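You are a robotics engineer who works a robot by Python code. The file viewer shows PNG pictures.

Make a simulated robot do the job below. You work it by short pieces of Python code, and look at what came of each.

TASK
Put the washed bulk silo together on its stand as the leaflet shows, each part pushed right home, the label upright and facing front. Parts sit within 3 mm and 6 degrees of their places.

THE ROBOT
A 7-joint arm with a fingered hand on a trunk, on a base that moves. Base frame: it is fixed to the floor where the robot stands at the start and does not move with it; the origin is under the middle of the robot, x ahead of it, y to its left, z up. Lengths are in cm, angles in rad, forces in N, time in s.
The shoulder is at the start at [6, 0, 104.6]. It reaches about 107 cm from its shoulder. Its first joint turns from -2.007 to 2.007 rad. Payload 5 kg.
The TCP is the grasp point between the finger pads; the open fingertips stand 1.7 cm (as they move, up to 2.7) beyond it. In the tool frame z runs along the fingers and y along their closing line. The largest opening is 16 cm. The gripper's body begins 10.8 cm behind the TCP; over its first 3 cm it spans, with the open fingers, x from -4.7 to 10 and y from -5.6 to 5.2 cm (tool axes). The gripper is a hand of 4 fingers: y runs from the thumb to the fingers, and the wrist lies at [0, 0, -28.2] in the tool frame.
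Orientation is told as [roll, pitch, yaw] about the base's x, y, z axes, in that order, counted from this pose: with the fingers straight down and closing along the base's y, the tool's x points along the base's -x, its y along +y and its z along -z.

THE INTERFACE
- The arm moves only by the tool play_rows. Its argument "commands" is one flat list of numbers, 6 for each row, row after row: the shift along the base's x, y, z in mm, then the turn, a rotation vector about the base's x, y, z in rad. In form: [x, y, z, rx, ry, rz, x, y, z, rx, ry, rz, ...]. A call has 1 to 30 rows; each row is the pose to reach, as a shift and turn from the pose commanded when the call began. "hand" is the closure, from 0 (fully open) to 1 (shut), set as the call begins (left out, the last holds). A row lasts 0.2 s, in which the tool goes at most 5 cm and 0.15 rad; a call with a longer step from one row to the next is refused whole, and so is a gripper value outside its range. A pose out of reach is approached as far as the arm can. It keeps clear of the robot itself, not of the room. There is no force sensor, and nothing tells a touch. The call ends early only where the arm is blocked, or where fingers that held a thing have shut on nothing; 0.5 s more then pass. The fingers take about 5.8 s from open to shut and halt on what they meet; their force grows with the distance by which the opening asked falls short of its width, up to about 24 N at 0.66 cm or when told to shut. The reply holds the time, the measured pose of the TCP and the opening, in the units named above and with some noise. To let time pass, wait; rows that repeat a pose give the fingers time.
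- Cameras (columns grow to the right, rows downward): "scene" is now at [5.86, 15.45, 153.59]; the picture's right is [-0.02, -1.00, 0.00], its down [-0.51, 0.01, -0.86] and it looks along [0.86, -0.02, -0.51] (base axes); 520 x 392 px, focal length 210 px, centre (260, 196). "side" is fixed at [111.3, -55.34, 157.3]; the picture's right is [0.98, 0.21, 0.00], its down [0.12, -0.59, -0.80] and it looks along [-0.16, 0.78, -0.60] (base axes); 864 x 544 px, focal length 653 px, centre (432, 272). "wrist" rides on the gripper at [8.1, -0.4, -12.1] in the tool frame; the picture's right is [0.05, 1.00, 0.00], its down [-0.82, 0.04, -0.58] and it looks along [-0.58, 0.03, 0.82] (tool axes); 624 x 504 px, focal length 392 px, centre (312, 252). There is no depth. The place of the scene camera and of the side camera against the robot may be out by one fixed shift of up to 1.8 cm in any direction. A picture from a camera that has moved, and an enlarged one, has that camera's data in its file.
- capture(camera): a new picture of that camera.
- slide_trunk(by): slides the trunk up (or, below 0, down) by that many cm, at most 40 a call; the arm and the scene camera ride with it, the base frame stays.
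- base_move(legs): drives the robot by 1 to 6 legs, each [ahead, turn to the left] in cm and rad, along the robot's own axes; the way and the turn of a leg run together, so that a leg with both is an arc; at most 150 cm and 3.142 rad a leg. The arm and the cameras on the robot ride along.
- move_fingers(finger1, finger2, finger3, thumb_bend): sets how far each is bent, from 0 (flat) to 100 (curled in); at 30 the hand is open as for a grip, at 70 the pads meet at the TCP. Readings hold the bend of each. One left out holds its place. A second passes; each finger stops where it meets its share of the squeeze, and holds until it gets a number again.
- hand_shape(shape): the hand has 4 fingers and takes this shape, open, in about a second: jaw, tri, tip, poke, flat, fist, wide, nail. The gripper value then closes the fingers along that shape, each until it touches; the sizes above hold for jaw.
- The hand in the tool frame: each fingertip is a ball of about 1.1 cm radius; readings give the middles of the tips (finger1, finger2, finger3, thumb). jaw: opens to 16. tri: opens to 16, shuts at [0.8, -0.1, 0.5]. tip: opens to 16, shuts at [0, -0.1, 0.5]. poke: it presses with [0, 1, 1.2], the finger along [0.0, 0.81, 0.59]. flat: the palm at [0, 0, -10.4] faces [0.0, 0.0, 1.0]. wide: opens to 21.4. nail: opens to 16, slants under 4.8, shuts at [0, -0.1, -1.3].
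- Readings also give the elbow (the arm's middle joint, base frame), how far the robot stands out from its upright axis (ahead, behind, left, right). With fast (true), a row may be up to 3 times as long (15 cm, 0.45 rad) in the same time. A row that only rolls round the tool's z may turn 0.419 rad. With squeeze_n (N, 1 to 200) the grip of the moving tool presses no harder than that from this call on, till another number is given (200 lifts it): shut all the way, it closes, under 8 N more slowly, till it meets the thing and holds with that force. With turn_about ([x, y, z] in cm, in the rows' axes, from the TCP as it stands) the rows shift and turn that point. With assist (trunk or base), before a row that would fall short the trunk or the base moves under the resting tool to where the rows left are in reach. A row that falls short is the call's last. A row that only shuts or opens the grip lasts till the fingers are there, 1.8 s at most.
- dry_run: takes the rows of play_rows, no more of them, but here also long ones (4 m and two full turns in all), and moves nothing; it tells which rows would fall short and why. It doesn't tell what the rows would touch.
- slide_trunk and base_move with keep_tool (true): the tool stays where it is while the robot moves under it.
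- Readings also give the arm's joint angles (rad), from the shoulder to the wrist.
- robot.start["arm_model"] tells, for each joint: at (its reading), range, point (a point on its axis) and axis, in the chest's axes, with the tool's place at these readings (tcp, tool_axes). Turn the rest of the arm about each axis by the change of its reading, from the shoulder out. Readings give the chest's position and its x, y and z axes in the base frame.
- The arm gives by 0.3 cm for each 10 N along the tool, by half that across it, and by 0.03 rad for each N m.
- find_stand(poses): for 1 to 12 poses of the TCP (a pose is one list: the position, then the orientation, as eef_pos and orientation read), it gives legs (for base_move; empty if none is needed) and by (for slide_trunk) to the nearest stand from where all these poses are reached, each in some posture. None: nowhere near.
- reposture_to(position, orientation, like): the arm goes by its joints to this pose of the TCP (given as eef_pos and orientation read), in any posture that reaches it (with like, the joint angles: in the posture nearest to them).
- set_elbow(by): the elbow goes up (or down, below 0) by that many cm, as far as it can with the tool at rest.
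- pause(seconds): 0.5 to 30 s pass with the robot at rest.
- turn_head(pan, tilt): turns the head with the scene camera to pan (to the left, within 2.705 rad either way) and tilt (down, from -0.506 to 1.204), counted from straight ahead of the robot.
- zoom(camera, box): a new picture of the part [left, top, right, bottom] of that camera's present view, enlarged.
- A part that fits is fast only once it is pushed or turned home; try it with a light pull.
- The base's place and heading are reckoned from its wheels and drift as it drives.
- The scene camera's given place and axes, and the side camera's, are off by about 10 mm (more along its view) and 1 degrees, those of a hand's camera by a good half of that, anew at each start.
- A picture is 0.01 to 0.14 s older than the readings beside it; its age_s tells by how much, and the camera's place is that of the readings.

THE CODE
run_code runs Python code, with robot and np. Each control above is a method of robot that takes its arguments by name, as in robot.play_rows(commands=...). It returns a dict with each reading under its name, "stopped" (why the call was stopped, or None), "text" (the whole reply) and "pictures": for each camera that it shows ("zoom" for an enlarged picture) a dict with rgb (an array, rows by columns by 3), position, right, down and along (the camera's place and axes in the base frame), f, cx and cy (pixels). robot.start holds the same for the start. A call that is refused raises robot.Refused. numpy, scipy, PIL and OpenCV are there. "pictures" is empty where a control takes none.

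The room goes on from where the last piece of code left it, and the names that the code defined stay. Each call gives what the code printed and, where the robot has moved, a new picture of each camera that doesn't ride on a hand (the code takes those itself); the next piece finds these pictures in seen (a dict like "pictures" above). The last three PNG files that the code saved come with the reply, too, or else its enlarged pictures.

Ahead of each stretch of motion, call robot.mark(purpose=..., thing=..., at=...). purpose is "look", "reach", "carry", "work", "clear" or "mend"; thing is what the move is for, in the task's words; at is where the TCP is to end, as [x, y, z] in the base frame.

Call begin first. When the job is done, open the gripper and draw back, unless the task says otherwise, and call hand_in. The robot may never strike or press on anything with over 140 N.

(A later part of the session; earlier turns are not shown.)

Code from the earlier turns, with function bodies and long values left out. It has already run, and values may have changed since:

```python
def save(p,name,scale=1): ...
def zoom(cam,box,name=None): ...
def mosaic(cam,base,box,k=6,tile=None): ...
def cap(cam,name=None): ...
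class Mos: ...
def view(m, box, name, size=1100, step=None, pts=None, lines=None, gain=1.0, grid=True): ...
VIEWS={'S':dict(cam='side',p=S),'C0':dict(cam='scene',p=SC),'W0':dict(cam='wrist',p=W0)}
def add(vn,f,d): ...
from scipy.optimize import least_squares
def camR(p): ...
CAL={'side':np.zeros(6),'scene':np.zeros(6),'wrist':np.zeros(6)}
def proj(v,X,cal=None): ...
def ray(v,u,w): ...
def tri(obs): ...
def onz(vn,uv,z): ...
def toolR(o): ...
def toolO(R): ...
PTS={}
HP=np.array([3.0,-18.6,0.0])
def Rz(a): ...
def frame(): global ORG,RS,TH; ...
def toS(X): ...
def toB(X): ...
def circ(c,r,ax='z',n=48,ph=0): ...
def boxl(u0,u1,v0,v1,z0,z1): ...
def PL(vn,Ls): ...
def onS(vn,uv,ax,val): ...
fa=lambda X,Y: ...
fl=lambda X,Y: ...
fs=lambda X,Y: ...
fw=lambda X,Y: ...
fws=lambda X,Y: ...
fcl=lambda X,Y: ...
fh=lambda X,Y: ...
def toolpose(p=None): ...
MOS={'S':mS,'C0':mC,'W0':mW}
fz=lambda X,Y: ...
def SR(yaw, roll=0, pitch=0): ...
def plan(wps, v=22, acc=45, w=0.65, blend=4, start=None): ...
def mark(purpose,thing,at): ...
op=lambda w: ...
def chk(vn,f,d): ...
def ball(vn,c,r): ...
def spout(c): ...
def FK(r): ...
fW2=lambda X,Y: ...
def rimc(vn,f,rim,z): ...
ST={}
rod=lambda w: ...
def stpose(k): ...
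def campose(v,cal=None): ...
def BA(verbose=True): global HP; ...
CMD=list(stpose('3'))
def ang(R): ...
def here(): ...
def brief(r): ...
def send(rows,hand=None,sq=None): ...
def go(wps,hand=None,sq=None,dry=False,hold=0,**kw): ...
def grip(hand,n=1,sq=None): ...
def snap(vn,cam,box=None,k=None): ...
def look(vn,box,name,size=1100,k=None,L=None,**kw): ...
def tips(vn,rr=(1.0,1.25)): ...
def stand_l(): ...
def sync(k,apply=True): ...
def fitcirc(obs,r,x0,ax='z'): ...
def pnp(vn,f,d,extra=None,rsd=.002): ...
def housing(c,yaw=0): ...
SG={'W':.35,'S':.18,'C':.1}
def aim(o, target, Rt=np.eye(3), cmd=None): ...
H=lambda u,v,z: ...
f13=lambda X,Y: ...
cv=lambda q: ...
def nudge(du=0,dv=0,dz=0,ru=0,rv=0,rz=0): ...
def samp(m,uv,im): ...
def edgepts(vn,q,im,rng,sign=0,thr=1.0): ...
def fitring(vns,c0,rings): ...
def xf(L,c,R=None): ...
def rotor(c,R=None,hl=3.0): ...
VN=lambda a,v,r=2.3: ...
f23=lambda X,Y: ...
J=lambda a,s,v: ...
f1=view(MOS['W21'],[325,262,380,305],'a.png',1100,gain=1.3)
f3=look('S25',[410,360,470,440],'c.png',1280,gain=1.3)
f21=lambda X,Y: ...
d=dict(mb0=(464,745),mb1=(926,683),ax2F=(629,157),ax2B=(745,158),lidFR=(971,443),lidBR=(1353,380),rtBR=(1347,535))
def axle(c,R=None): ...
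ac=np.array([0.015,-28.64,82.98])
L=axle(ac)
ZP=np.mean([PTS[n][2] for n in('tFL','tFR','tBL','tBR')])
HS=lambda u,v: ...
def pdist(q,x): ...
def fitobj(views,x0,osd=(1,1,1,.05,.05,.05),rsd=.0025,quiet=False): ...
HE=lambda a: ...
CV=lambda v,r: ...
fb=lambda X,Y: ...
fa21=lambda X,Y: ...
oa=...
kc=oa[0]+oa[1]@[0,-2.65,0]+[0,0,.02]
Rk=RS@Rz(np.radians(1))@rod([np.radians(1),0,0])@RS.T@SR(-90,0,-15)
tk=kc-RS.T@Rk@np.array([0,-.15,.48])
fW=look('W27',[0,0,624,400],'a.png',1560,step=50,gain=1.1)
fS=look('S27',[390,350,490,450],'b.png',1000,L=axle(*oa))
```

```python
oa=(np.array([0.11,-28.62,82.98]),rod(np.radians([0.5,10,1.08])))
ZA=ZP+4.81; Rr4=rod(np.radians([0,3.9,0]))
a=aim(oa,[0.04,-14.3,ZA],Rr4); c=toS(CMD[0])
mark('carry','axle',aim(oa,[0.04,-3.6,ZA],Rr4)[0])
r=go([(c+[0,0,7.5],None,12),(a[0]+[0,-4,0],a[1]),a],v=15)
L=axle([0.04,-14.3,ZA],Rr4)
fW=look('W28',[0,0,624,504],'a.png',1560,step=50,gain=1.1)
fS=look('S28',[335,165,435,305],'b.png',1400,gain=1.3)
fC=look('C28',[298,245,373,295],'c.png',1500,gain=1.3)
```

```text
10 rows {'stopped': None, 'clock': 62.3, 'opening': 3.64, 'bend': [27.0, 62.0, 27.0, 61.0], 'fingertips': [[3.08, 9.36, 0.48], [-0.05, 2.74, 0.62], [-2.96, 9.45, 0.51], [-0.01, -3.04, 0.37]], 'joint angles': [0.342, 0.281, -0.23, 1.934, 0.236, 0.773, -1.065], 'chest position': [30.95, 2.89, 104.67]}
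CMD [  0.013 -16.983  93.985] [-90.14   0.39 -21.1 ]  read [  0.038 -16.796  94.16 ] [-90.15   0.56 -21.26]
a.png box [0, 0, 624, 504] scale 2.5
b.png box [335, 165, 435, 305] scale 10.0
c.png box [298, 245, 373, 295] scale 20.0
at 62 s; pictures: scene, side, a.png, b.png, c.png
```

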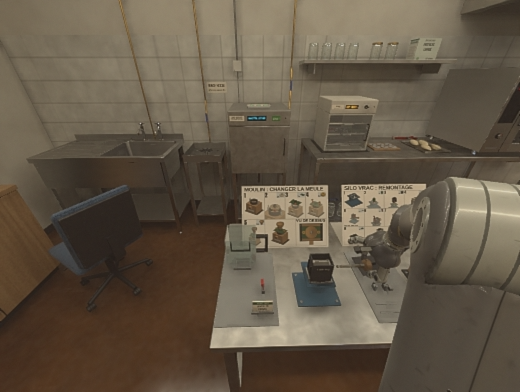

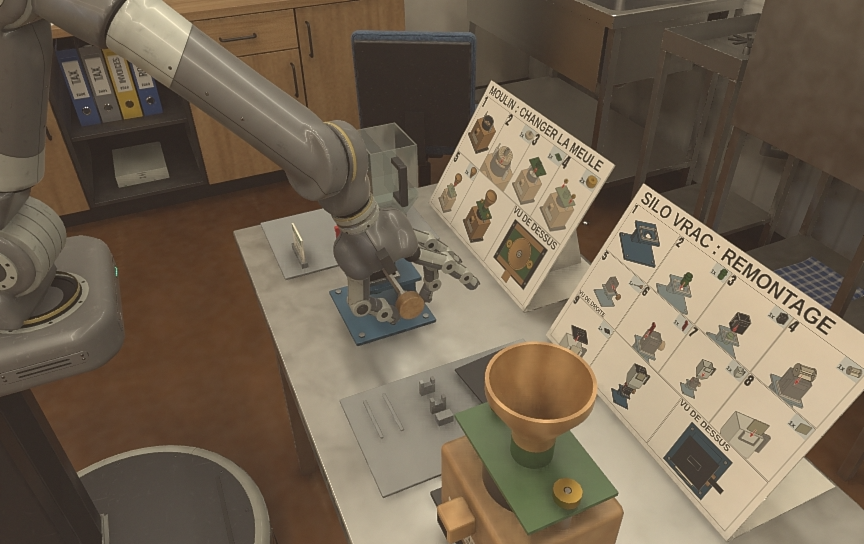

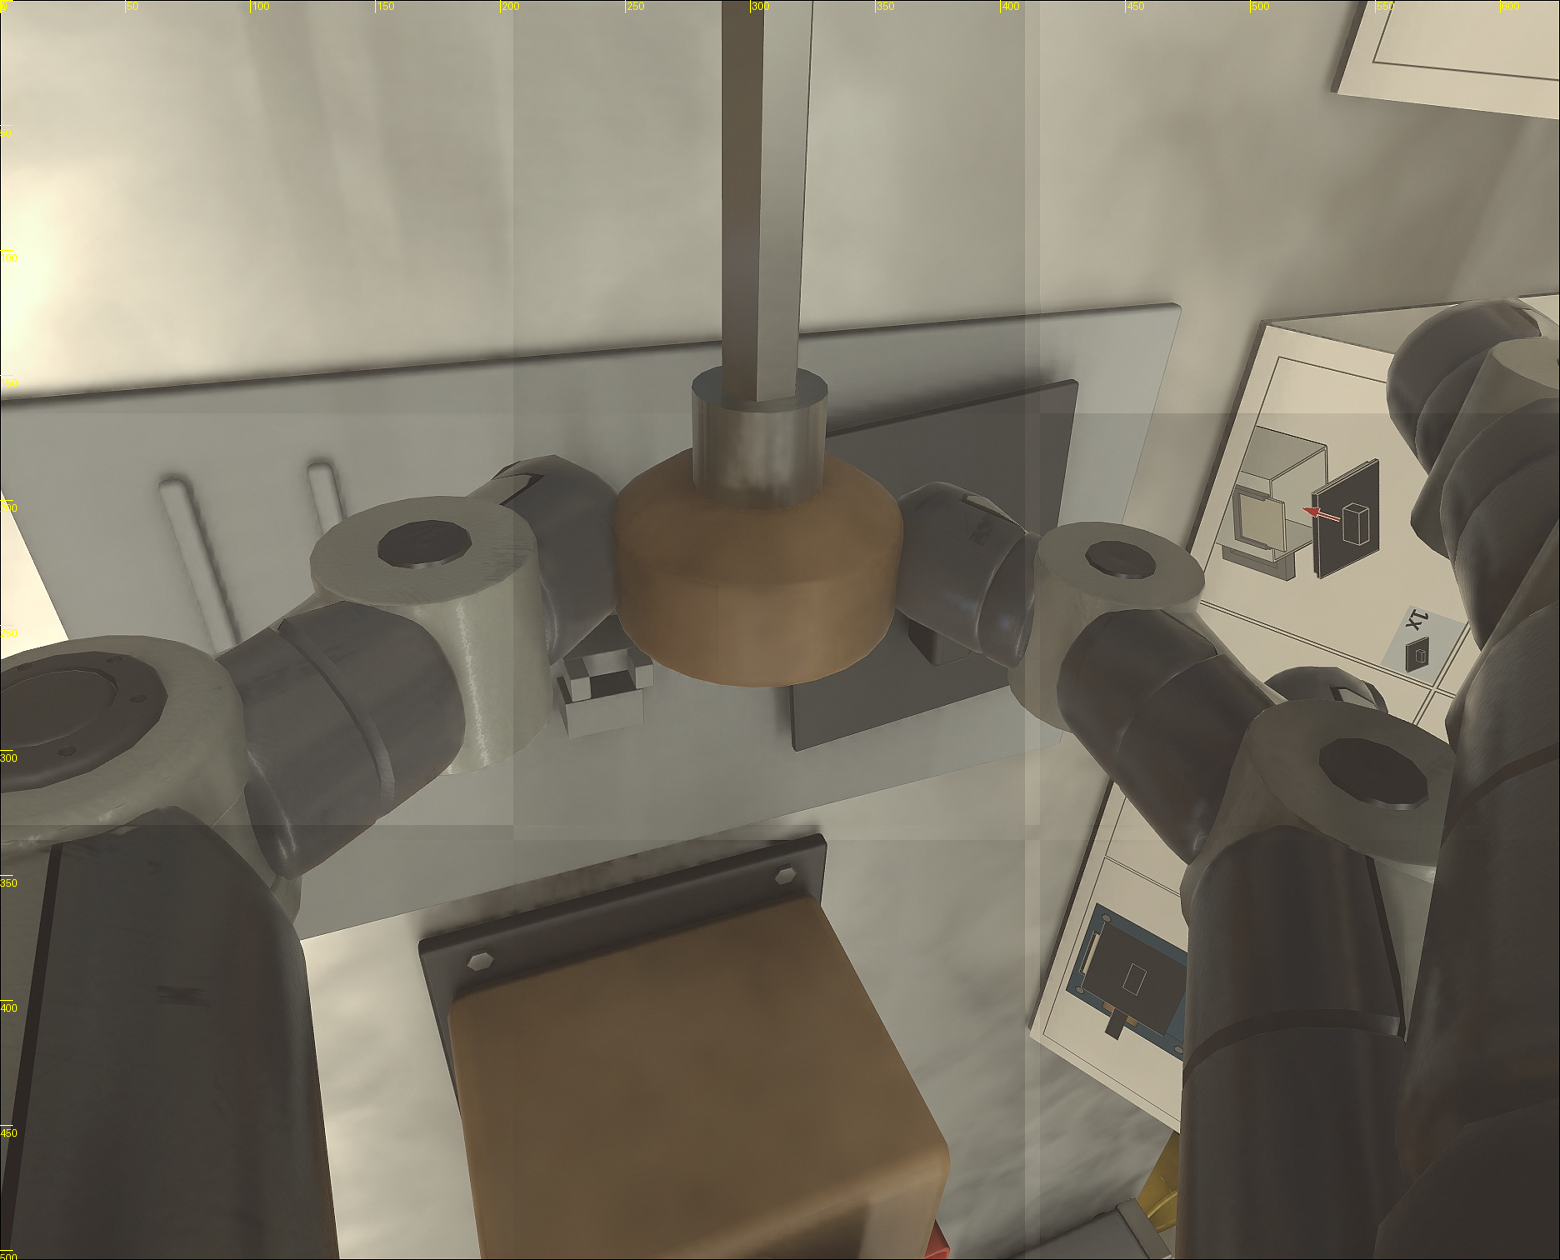

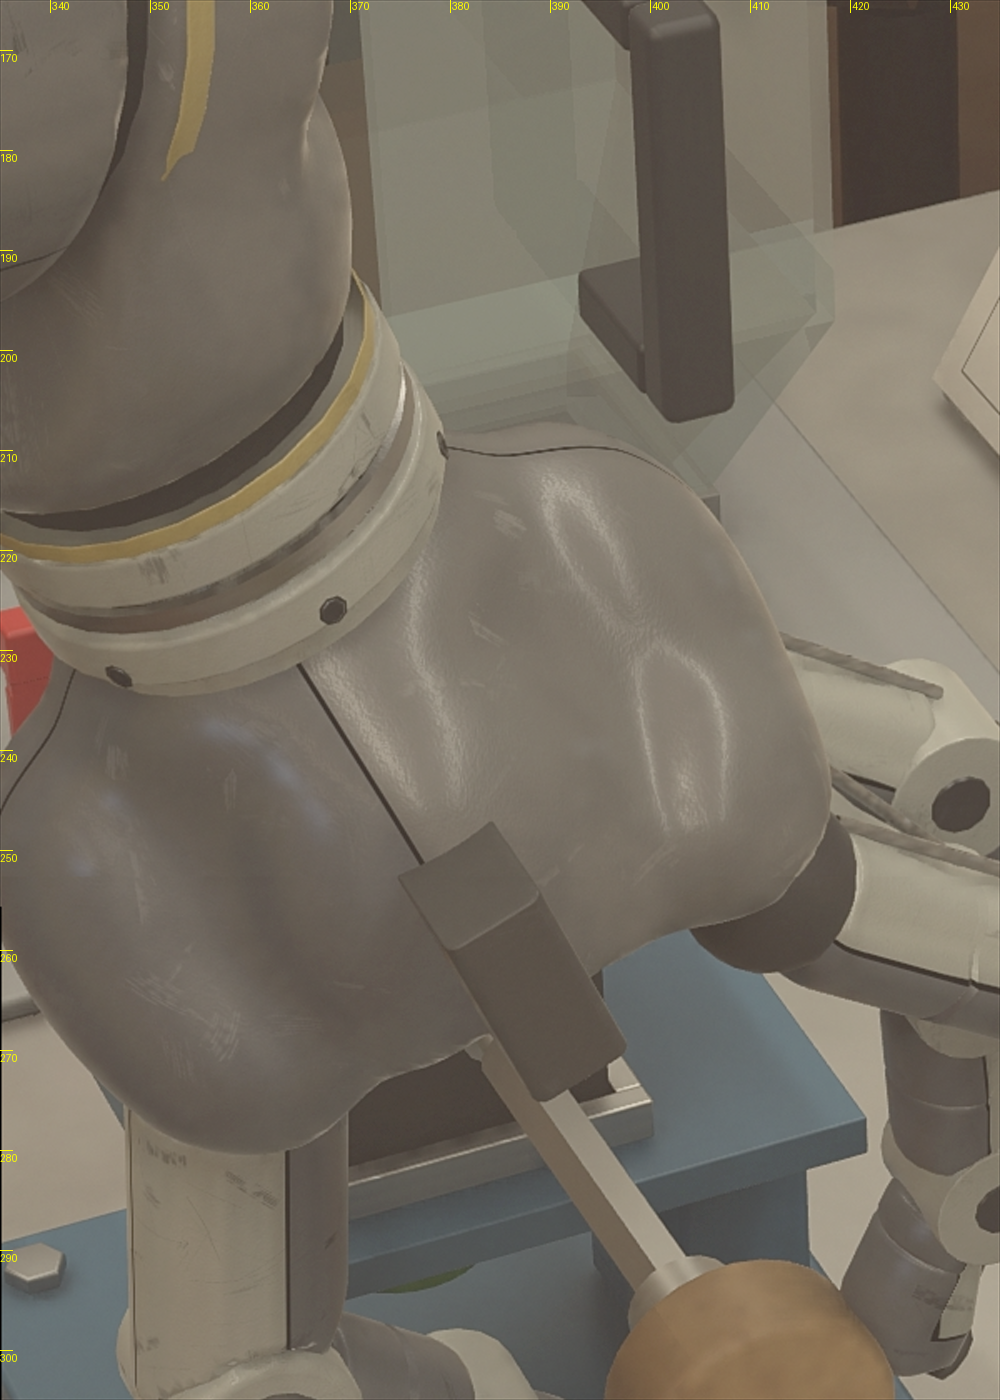

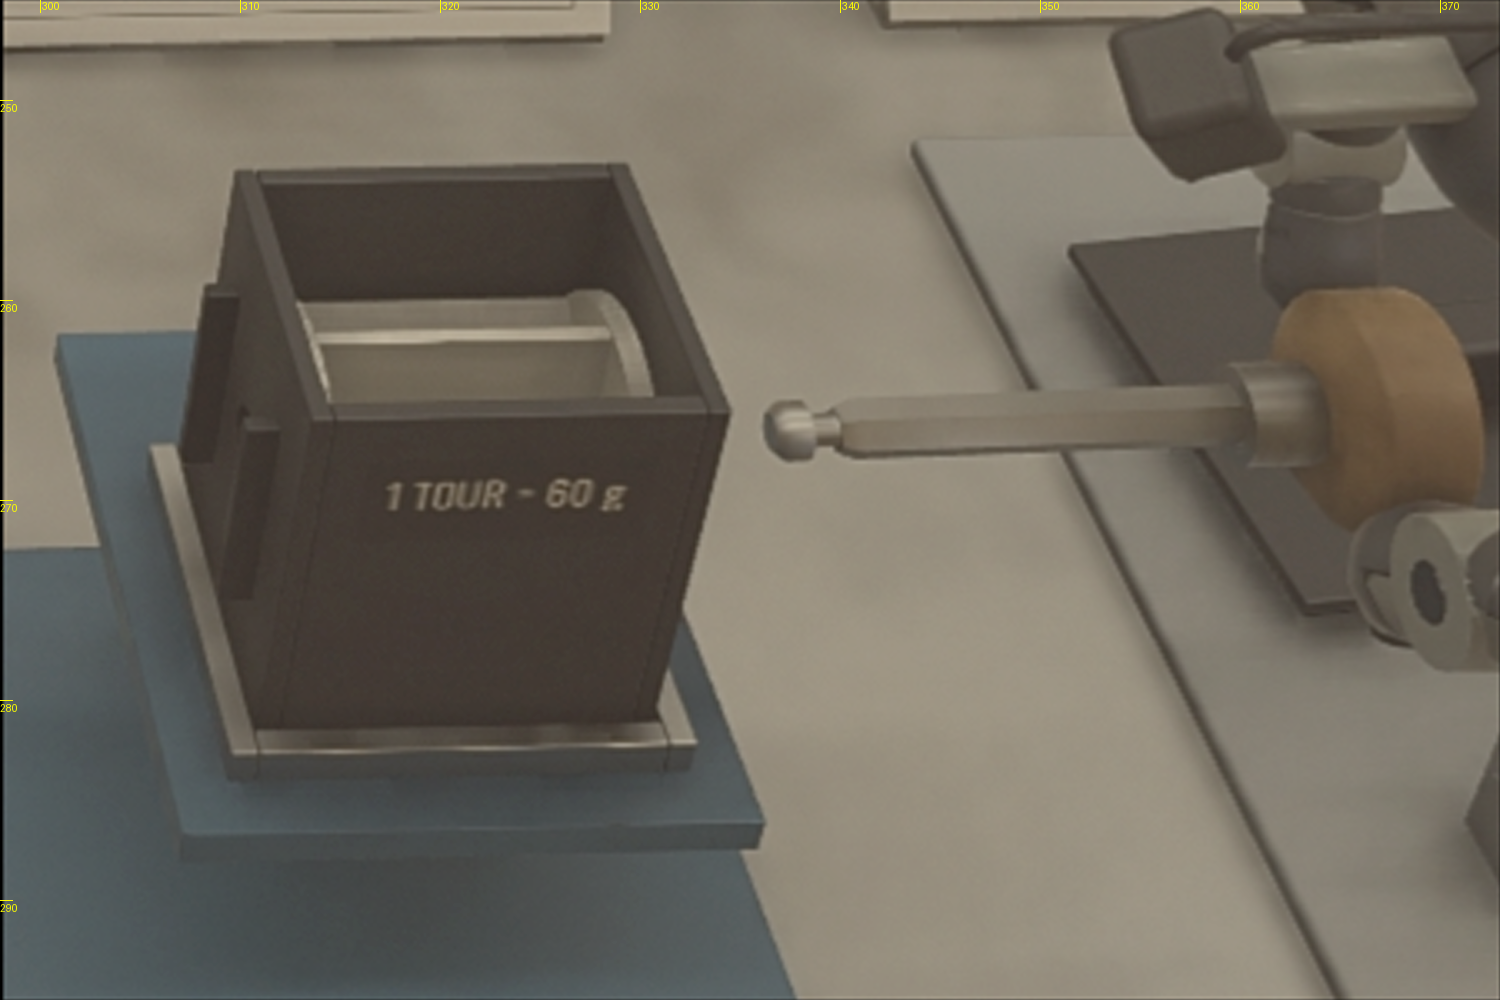

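```python
CST={'tFL':(183,835),'tFR':(765,823),'tBL':(56,335),'fFL':(231,752),'fFR':(697,743),'fBL':(150,446),HS(-1,1):(314,421),HS(-1,-1):(732,411),HS(1,1):(236,171),HS(1,-1):(627,163),'lidFL':(1308,606),'lidBL':(1067,247)}
oa=fitobj([('W28',fW,dict(mb0=(480,962),mb1=(785,876),lidFR=(795,751),lidBL=(1079,384),rtBL=(1182,308),ax2F=(580,688),ax2B=(645,677)),{},[(HE(-90),[(722,5),(722,385)]),(HE(-30),[(764,5),(757,395)]),(HE(30),[(812,5),(795,392)]),(CV(0,.9),[(692,388),(828,389),(760,412)])]),
 ('S28',fS,{'@s-120':(118,676),'@s180':(333,609)},{},[(HE(-90),[(485,1078),(640,1293)]),(HE(-30),[(541,1101),(660,1268)]),(HE(30),[(569,1090),(688,1256)]),(CV(0,.9),[(628,1310),(650,1276),(700,1256)])]),
 ('C28',fC,CST,{},[(CV(7.9,.51),[(795,400),(797,461)]),(CV(8.42,.31),[(763,425)]),(CV(0,.9),[(1238,362),(1255,466)])])],[0.04,-14.3,ZA,0,.07,0],osd=(1,1,1,.05,.1,.05))
print('tip',oa[0]+oa[1]@[0,8.42,0],'ZA',ZA)
L=axle(*oa)
view(MOS['C28'],[330,255,375,275],'a.png',1350,lines=PL('C28',L),gain=1.3)
view(MOS['S20'],[370,251,386,267],'b.png',800,lines=PL('S20',[circ([0,-3.6,ZA],.62,'v')]),gain=1.8)
```

```text
W28 [-0.1, 0.2, 0.0, 0.4, -0.2, -0.0, -0.5, -1.1, 0.3, -0.3, 0.2, 0.2, -0.3, -0.2, -0.4, -0.6, -0.3, -0.1, 0.8, 0.4, 0.0, 0.0, -0.2]
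S28 [0.1, -0.1, 0.1, -0.0, -0.3, 0.1, 0.1, 0.2, 0.2, 0.2, -0.1, 0.1, 0.1]
C28 [-0.0, 0.0, 0.1, -0.0, 0.1, -0.1, 0.1, 0.0, 0.0, 0.1, 0.0, -0.0, -0.1, 0.0, 0.0, 0.1, -0.1, -0.1, 0.0, -0.0, -0.0, -0.0, 0.0, -0.1, 0.1, 0.1, 0.1, 0.3, 0.2]
object [  0.014 -14.302  93.739] rot U,V,z deg [-0.77  5.01  0.77] sd [0.014 0.027 0.027] [0.72 1.26 0.36]
true [ -0.051 -16.837  94.203] [-90.15   0.67 -21.2 ] cmd then [  0.013 -16.983  93.985] [-90.14   0.39 -21.1 ]
tip [-0.10458056 -5.88367332 93.63041032] ZA 93.57288317631247
a.png box [330, 255, 375, 275] scale 30.0
b.png box [370, 251, 386, 267] scale 50.0
at 62 s; pictures: a.png, b.png
```

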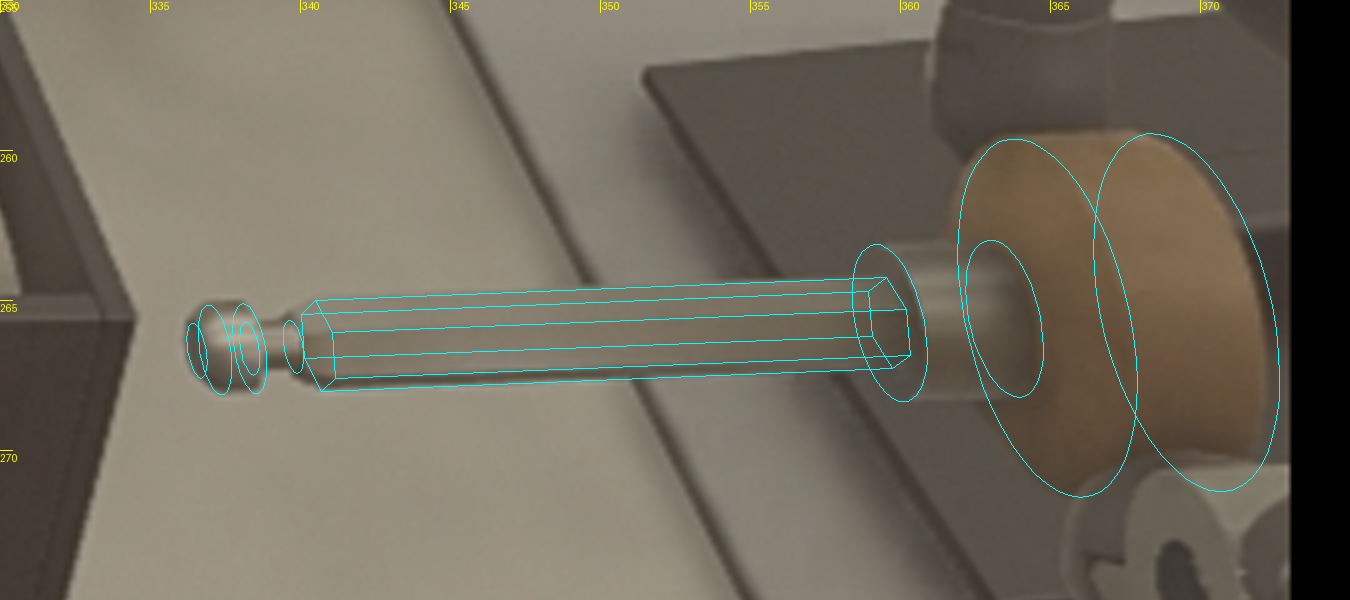

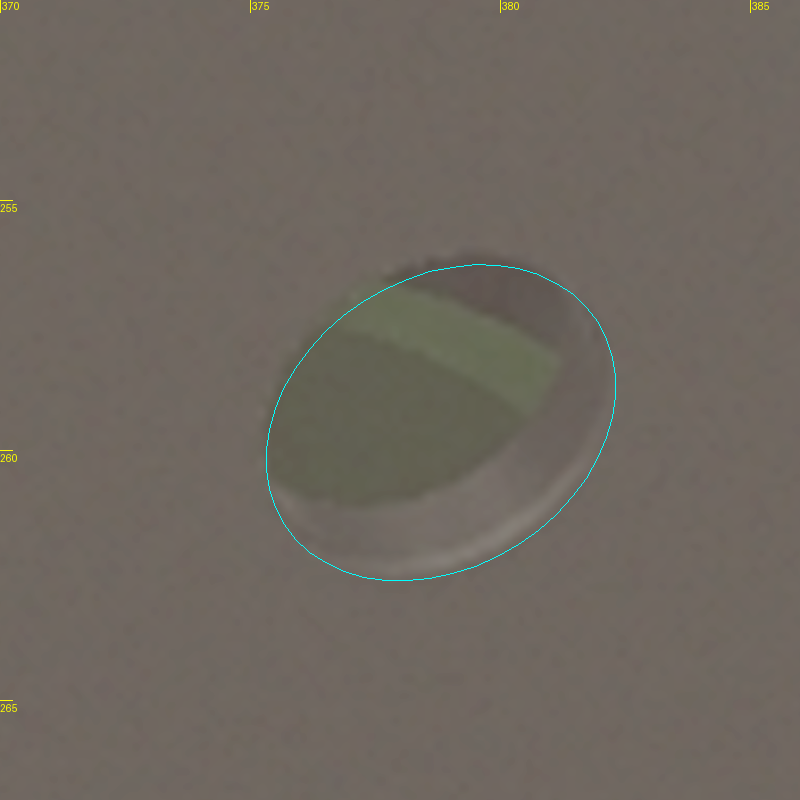

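```python
oa2=(oa[0]+[0,0,.01],rod(np.radians([-.55,4.9,.62]))); cm=tuple(CMD)
A=lambda v,u=0.035,z=93.59:aim(oa2,[u,v,z],Rr4,cm)
mark('work','axle',A(-3.6)[0])
r=go([A(-13.0),A(-10.85)],v=2.5)
def axview(k):
    global fW,fS,fC
    fW=look('W'+k,[100,0,560,420],'a.png',1150,step=50,gain=1.1)
    fS=look('S'+k,[335,205,435,305],'b.png',1000,gain=1.3)
    fC=look('C'+k,[298,245,373,295],'c.png',1500,gain=1.3)
axview('29')
```

```text
8 rows {'stopped': None, 'clock': 64.4, 'opening': 3.64, 'bend': [27.0, 62.0, 27.0, 61.0], 'fingertips': [[3.08, 9.36, 0.48], [-0.05, 2.74, 0.62], [-2.96, 9.45, 0.51], [-0.01, -3.04, 0.37]], 'joint angles': [0.295, 0.236, -0.216, 2.007, 0.253, 0.707, -0.991], 'chest position': [30.95, 2.89, 104.67]}
CMD [  0.001 -13.533  93.801] [-90.92   0.64 -22.1 ]  read [ -0.054 -13.266  94.01 ] [-90.79   0.73 -22.24]
a.png box [100, 0, 560, 420] scale 2.5
b.png box [335, 205, 435, 305] scale 10.0
c.png box [298, 245, 373, 295] scale 20.0
at 64 s; pictures: scene, side, a.png, b.png, c.png
```

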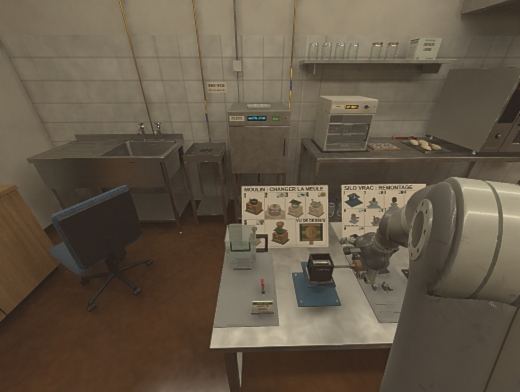

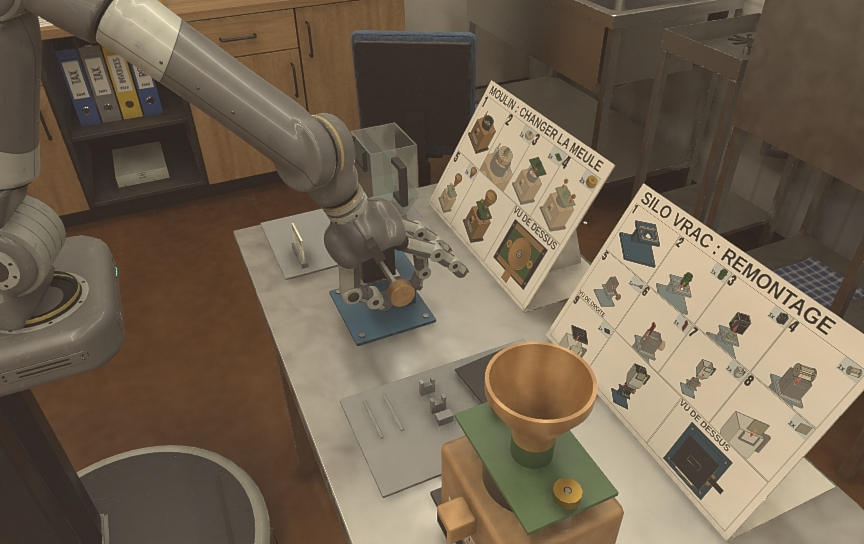

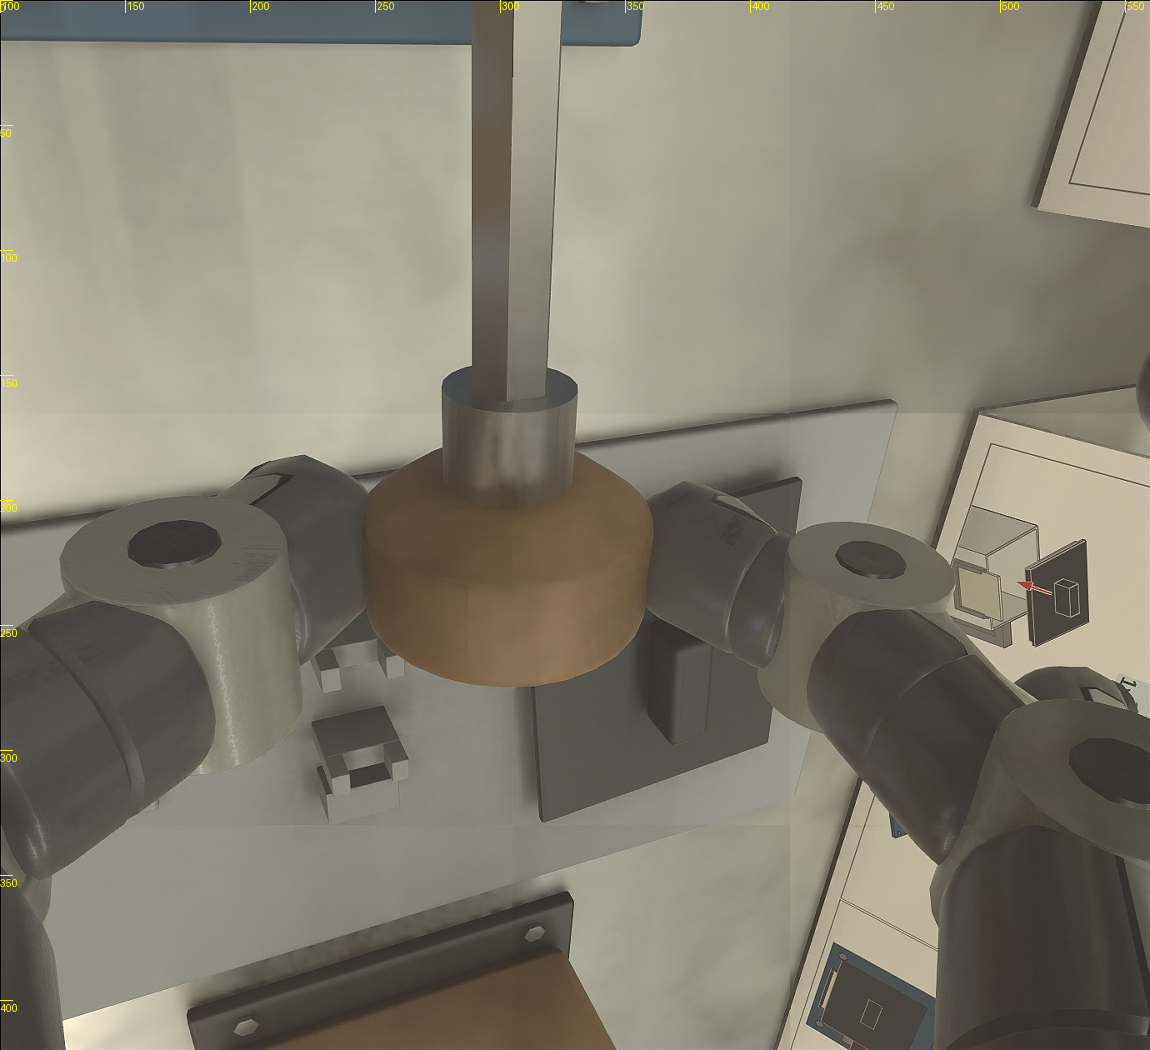

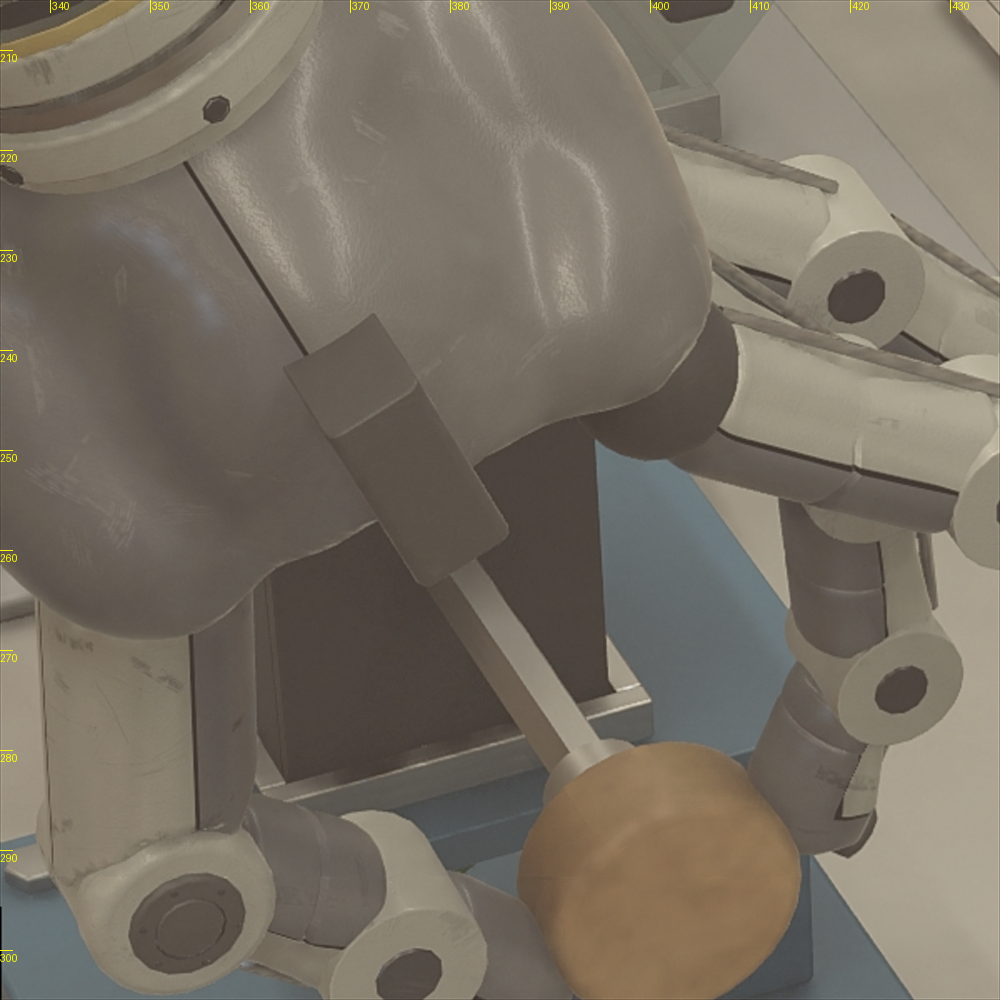

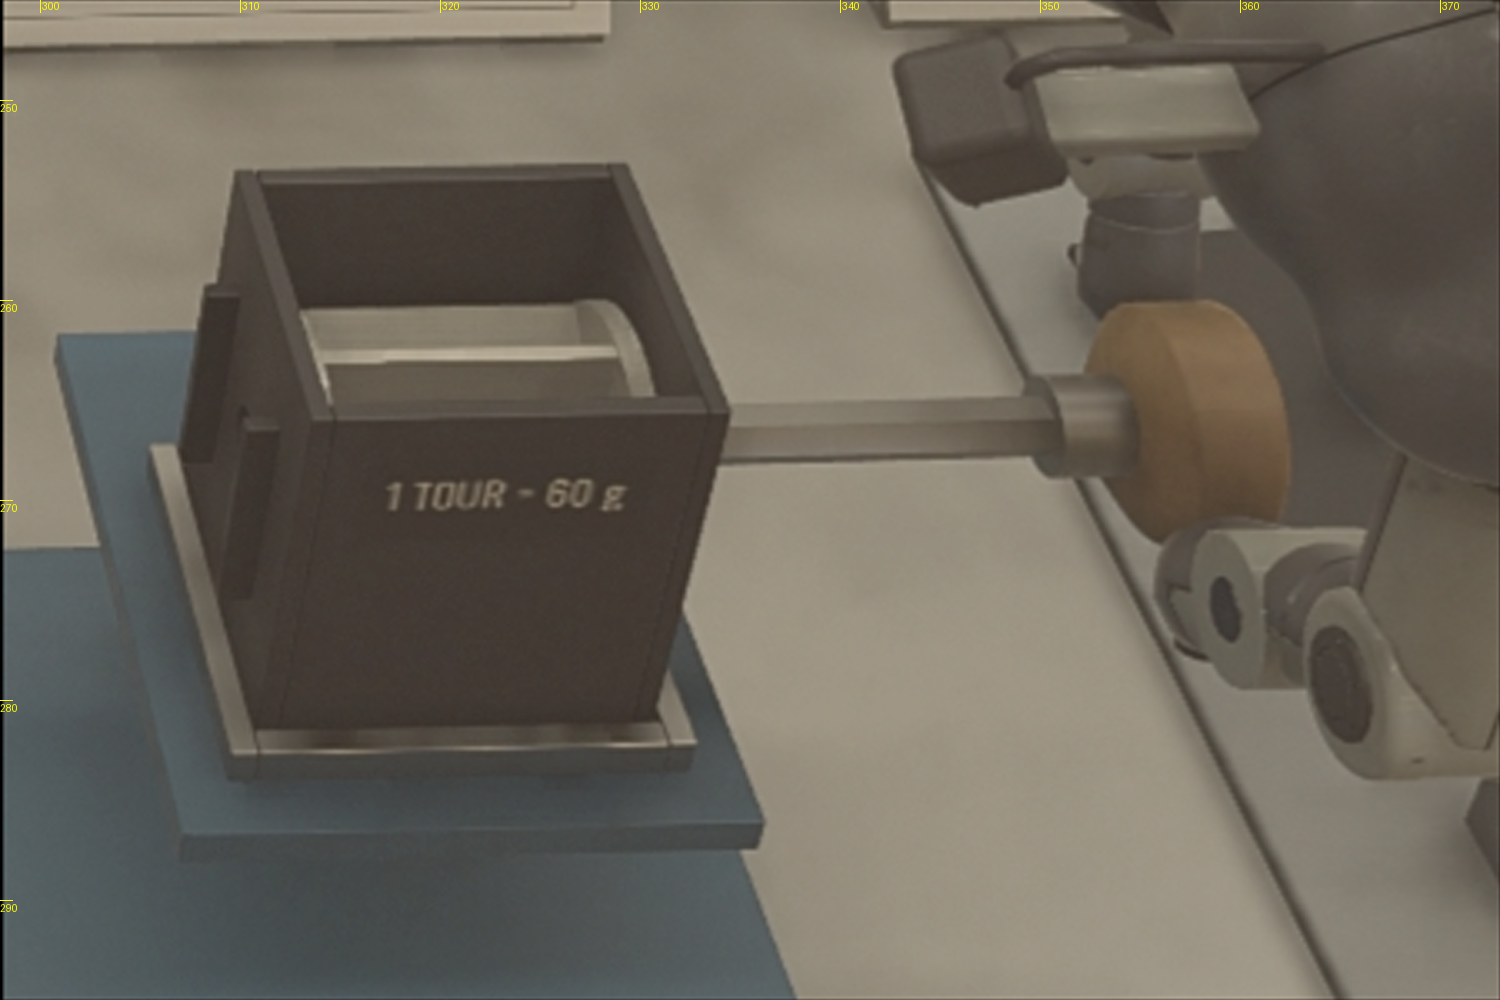

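```python
CST2={k:v for k,v in CST.items() if k not in('lidFL','lidBL')}
oa=fitobj([('W29',fW,dict(mb0=(246,1028),mb1=(534,934),lidFR=(541,822),lidBR=(768,742),lidBL=(802,480),rtBL=(898,404),ax2F=(340,783),ax2B=(400,769),ax1F=(331,679)),{},[(HE(-90),[(472,5),(472,385)]),(HE(-30),[(514,5),(507,395)]),(HE(30),[(562,5),(545,392)]),(CV(0,.9),[(442,388),(578,389),(510,412)])]),
 ('S29',fS,{'@s-120':(10,175),'@s180':(216,109)},{},[(HE(-90),[(426,588),(552,778)]),(HE(-30),[(450,575),(572,753)]),(HE(30),[(476,561),(600,741)]),(CV(0,.9),[(543,797),(562,763),(612,740)])]),
 ('C29',fC,CST2,{},[(HE(30),[(740,406),(1020,397)]),(HE(-150),[(725,465),(1030,456)]),(CV(0,.9),[(1040,375),(1058,478)])])],[0.04,-10.8,ZA,0,.07,0],osd=(1,1,1,.02,.1,.02))
print('tip',oa[0]+oa[1]@[0,8.42,0])
for vn,q in(('C28',[(330,338),(605,333)]),('C29',[(330,356),(612,352)])): print([onS(vn,fC(*x),2,ZA+2.3) for x in q])
```

```text
W29 [-0.3, 0.0, 0.0, 0.2, 0.1, -0.2, -0.1, -0.1, -0.2, -0.7, 0.4, -0.3, 0.3, 0.4, 0.0, 0.3, -0.4, 0.1, -0.4, -0.6, -0.3, -0.0, 0.8, 0.5, 0.1, 0.0, -0.1]
S29 [0.1, -0.1, 0.0, -0.1, 0.0, -0.1, 0.0, 0.1, 0.1, 0.1, -0.0, 0.2, -0.0]
C29 [-0.0, 0.0, 0.1, -0.1, 0.1, -0.1, 0.1, 0.0, -0.0, 0.0, 0.0, -0.0, -0.1, 0.0, 0.0, 0.1, -0.1, -0.0, -0.0, -0.0, -0.1, 0.0, 0.0, 0.1, 0.0, 0.0]
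object [ -0.064 -10.881  93.609] rot U,V,z deg [0.19 3.68 0.59] sd [0.014 0.025 0.025] [0.64 1.18 0.34]
true [ -0.165 -13.419  94.079] [-90.69   0.87 -22.24] cmd then [  0.001 -13.533  93.801] [-90.92   0.64 -22.1 ]
tip [-0.15008615 -2.46141514 93.63955724]
[array([ 0.27,  2.3 , 95.87]), array([ 0.26, -2.62, 95.87])]
[array([-0.13,  2.4 , 95.87]), array([-0.17, -2.62, 95.87])]
at 64 s; pictures: none, as the robot has not moved
```

```python
oa2=(oa[0],rod(np.radians([.15,3.7,.5]))); cm=tuple(CMD); Rr4=rod(np.radians([0,.5,0]))
A=lambda v,u=0.0,z=93.58:aim(oa2,[u,v,z],Rr4,cm)
r=go([A(-10.4)+(1.5,),A(-8.3)],v=2.5,w=0.15)
axview('30')
```

```text
7 rows {'stopped': None, 'clock': 66.1, 'opening': 3.64, 'bend': [27.0, 62.0, 27.0, 61.0], 'fingertips': [[3.08, 9.36, 0.48], [-0.05, 2.74, 0.62], [-2.96, 9.45, 0.51], [-0.01, -3.04, 0.37]], 'joint angles': [0.276, 0.188, -0.188, 2.089, 0.332, 0.593, -0.965], 'chest position': [30.94, 2.9, 104.67]}
CMD [  0.03  -10.952  93.782] [-91.32   0.3  -25.31]  read [ -0.041 -10.957  94.17 ] [-91.2    0.25 -25.68]
a.png box [100, 0, 560, 420] scale 2.5
b.png box [335, 205, 435, 305] scale 10.0
c.png box [298, 245, 373, 295] scale 20.0
at 66 s; pictures: scene, side, a.png, b.png, c.png
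```

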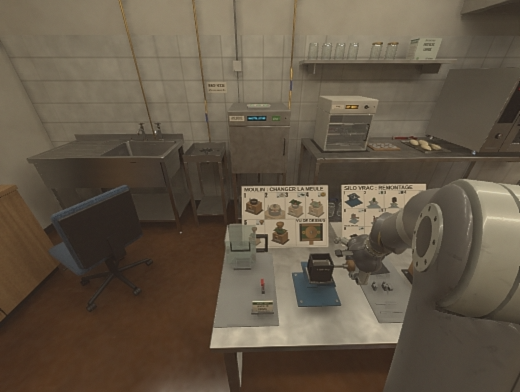

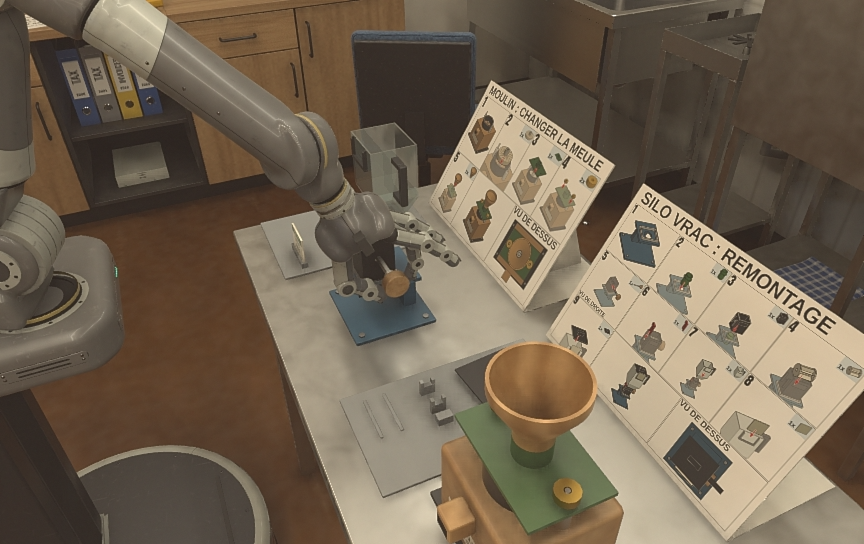

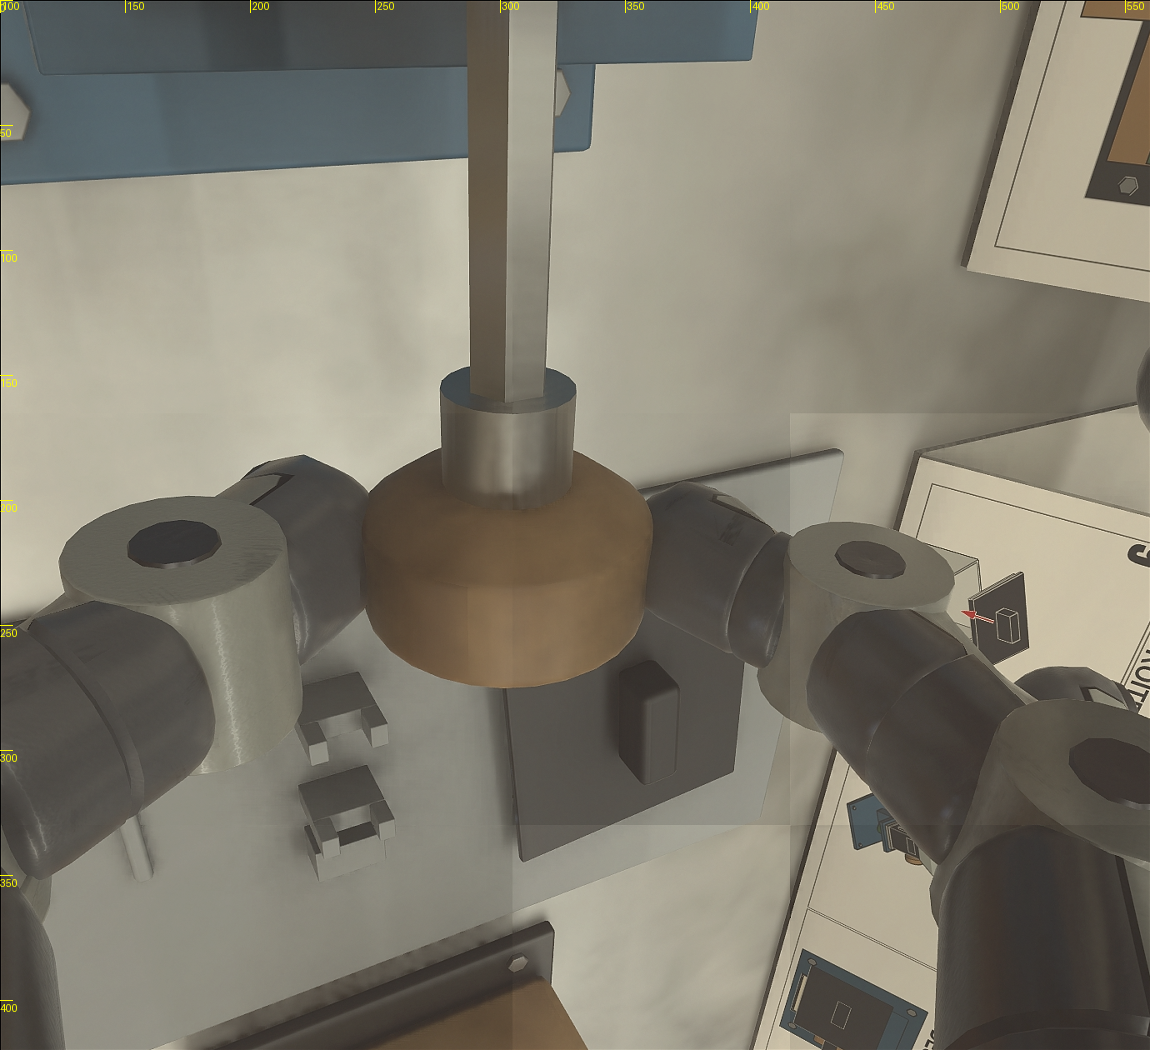

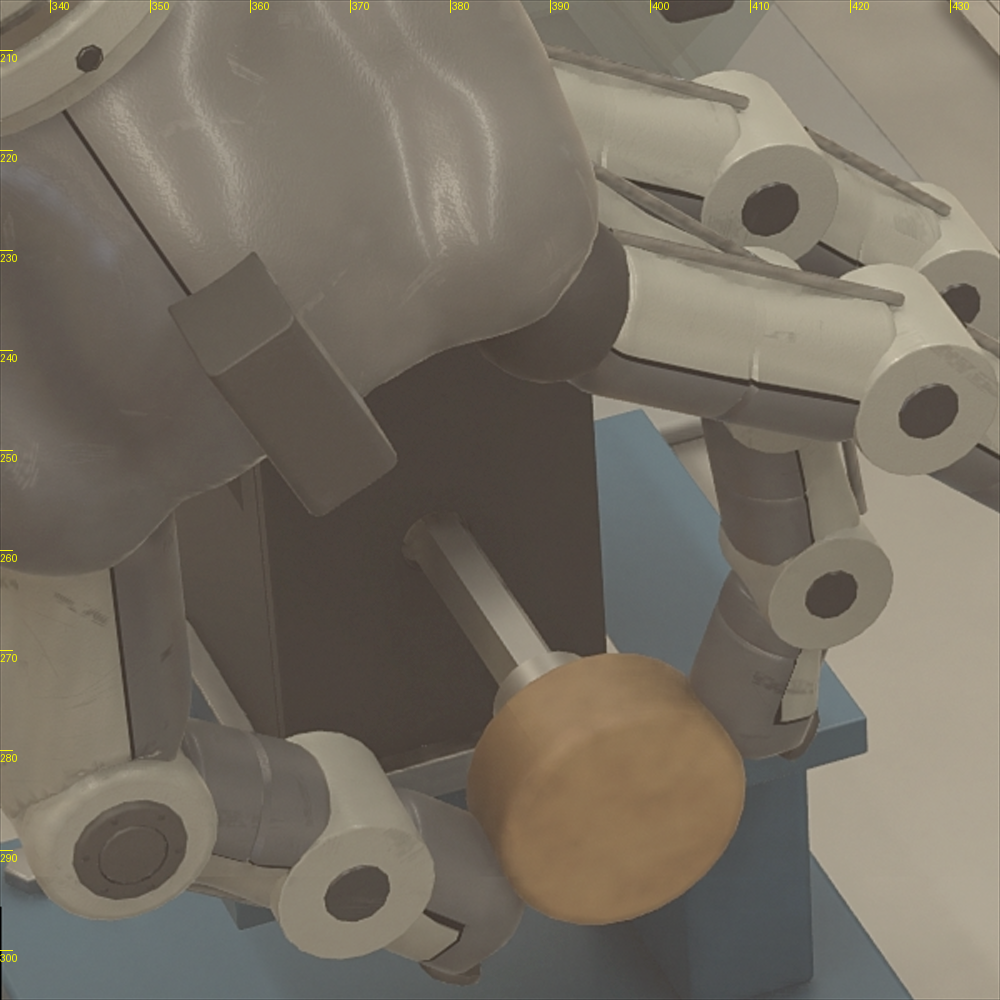

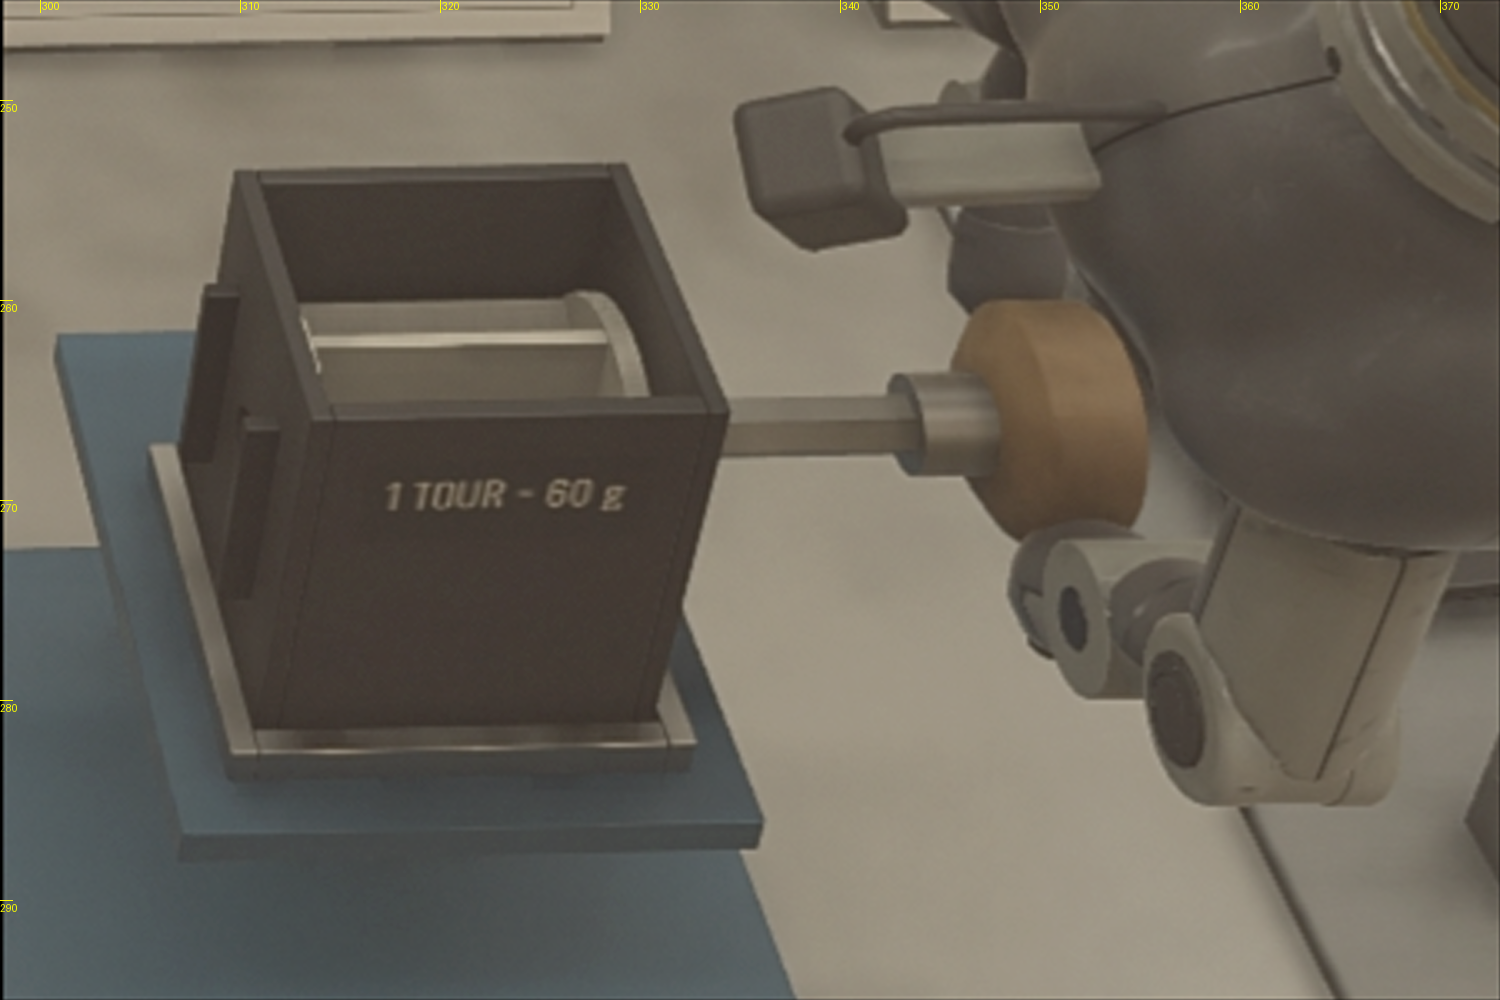

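```python
oa=fitobj([('W30',fW,dict(mb1=(518,965),lidFR=(523,862),lidBR=(734,772),rtBL=(844,452),ax2F=(331,847),ax2B=(387,828),ax1F=(318,753),ax1B=(380,736),tFR=(41,75),tBR=(752,60)),{},[(HE(-90),[(467,5),(470,385)]),(HE(-30),[(509,5),(505,395)]),(HE(30),[(557,5),(543,392)]),(CV(0,.9),[(440,389),(576,390),(508,413)])]),
 ('S30',fS,{'@s180':(89,58)},{},[(HE(-90),[(410,555),(504,688)]),(HE(-30),[(432,530),(525,664)]),(HE(30),[(457,515),(550,651)]),(CV(0,.9),[(495,709),(515,673),(565,651)])]),
 ('C30',fC,CST2,{},[(HE(30),[(735,398),(885,396)]),(HE(-150),[(725,457),(895,453)]),(CV(0,.9),[(902,373),(918,475)])])],[0.04,-8.3,ZA,0,.02,0],osd=(1,1,1,.02,.1,.02))
print('tip',oa[0]+oa[1]@[0,8.42,0],'at hole',oa[0]+oa[1]@[0,4.8,0])
```

```text
W30 [0.0, 0.0, -0.5, -0.3, 0.0, -0.6, 0.5, -0.2, -0.2, 0.1, -0.1, 0.6, -0.2, -0.0, 0.2, -0.1, 0.1, 0.0, -0.6, 0.0, -0.2, -0.6, -0.3, -0.2, 0.6, 0.3, 0.1, -0.0, -0.1]
S30 [0.3, 0.0, -0.4, 0.0, 0.2, 0.4, 0.2, 0.2, 0.0, 0.2, -0.1]
C30 [-0.0, 0.0, 0.1, -0.0, 0.1, -0.1, 0.1, 0.0, -0.0, 0.0, 0.0, -0.0, -0.1, 0.0, 0.0, 0.1, -0.1, -0.0, -0.0, -0.0, -0.0, -0.1, 0.0, 0.0, 0.0, 0.1]
object [ 0.084 -8.377 93.598] rot U,V,z deg [0.46 1.04 0.43] sd [0.013 0.02  0.022] [0.82 1.22 0.41]
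true [ -0.036 -10.93   94.033] [-91.37   0.42 -25.56] cmd then [  0.03  -10.952  93.782] [-91.32   0.3  -25.31]
tip [ 0.02096462  0.04233718 93.66594272] at hole [ 0.04791099 -3.57744427 93.63668328]
at 66 s; pictures: none, as the robot has not moved
```

```python
oa2=(oa[0],rod(np.radians([.45,1.0,0.0]))); cm=tuple(CMD); Rr4=rod(np.radians([0,.8,0]))
A=lambda v,u=0.02,z=93.58:aim(oa2,[u,v,z],Rr4,cm)
r=go([A(-7.2),A(-5.3),A(-4.3)+(1.5,)],v=3)
fW=look('W31',[100,0,560,420],'a.png',1150,step=50,gain=1.1)
fC=look('C31',[298,245,373,295],'c.png',1500,gain=1.3)
```

```text
8 rows {'stopped': None, 'clock': 68.0, 'opening': 3.64, 'bend': [27.0, 62.0, 27.0, 61.0], 'fingertips': [[3.08, 9.36, 0.48], [-0.05, 2.74, 0.62], [-2.96, 9.45, 0.51], [-0.01, -3.04, 0.37]], 'joint angles': [0.188, 0.15, -0.18, 2.14, 0.269, 0.538, -0.808], 'chest position': [30.93, 2.9, 104.67]}
CMD [-0.034 -6.873 93.784] [-91.12  -0.1  -25.51]  read [-0.134 -6.846 93.99 ] [-91.    -0.16 -25.61]
a.png box [100, 0, 560, 420] scale 2.5
c.png box [298, 245, 373, 295] scale 20.0
at 68 s; pictures: scene, side, a.png, c.png
```

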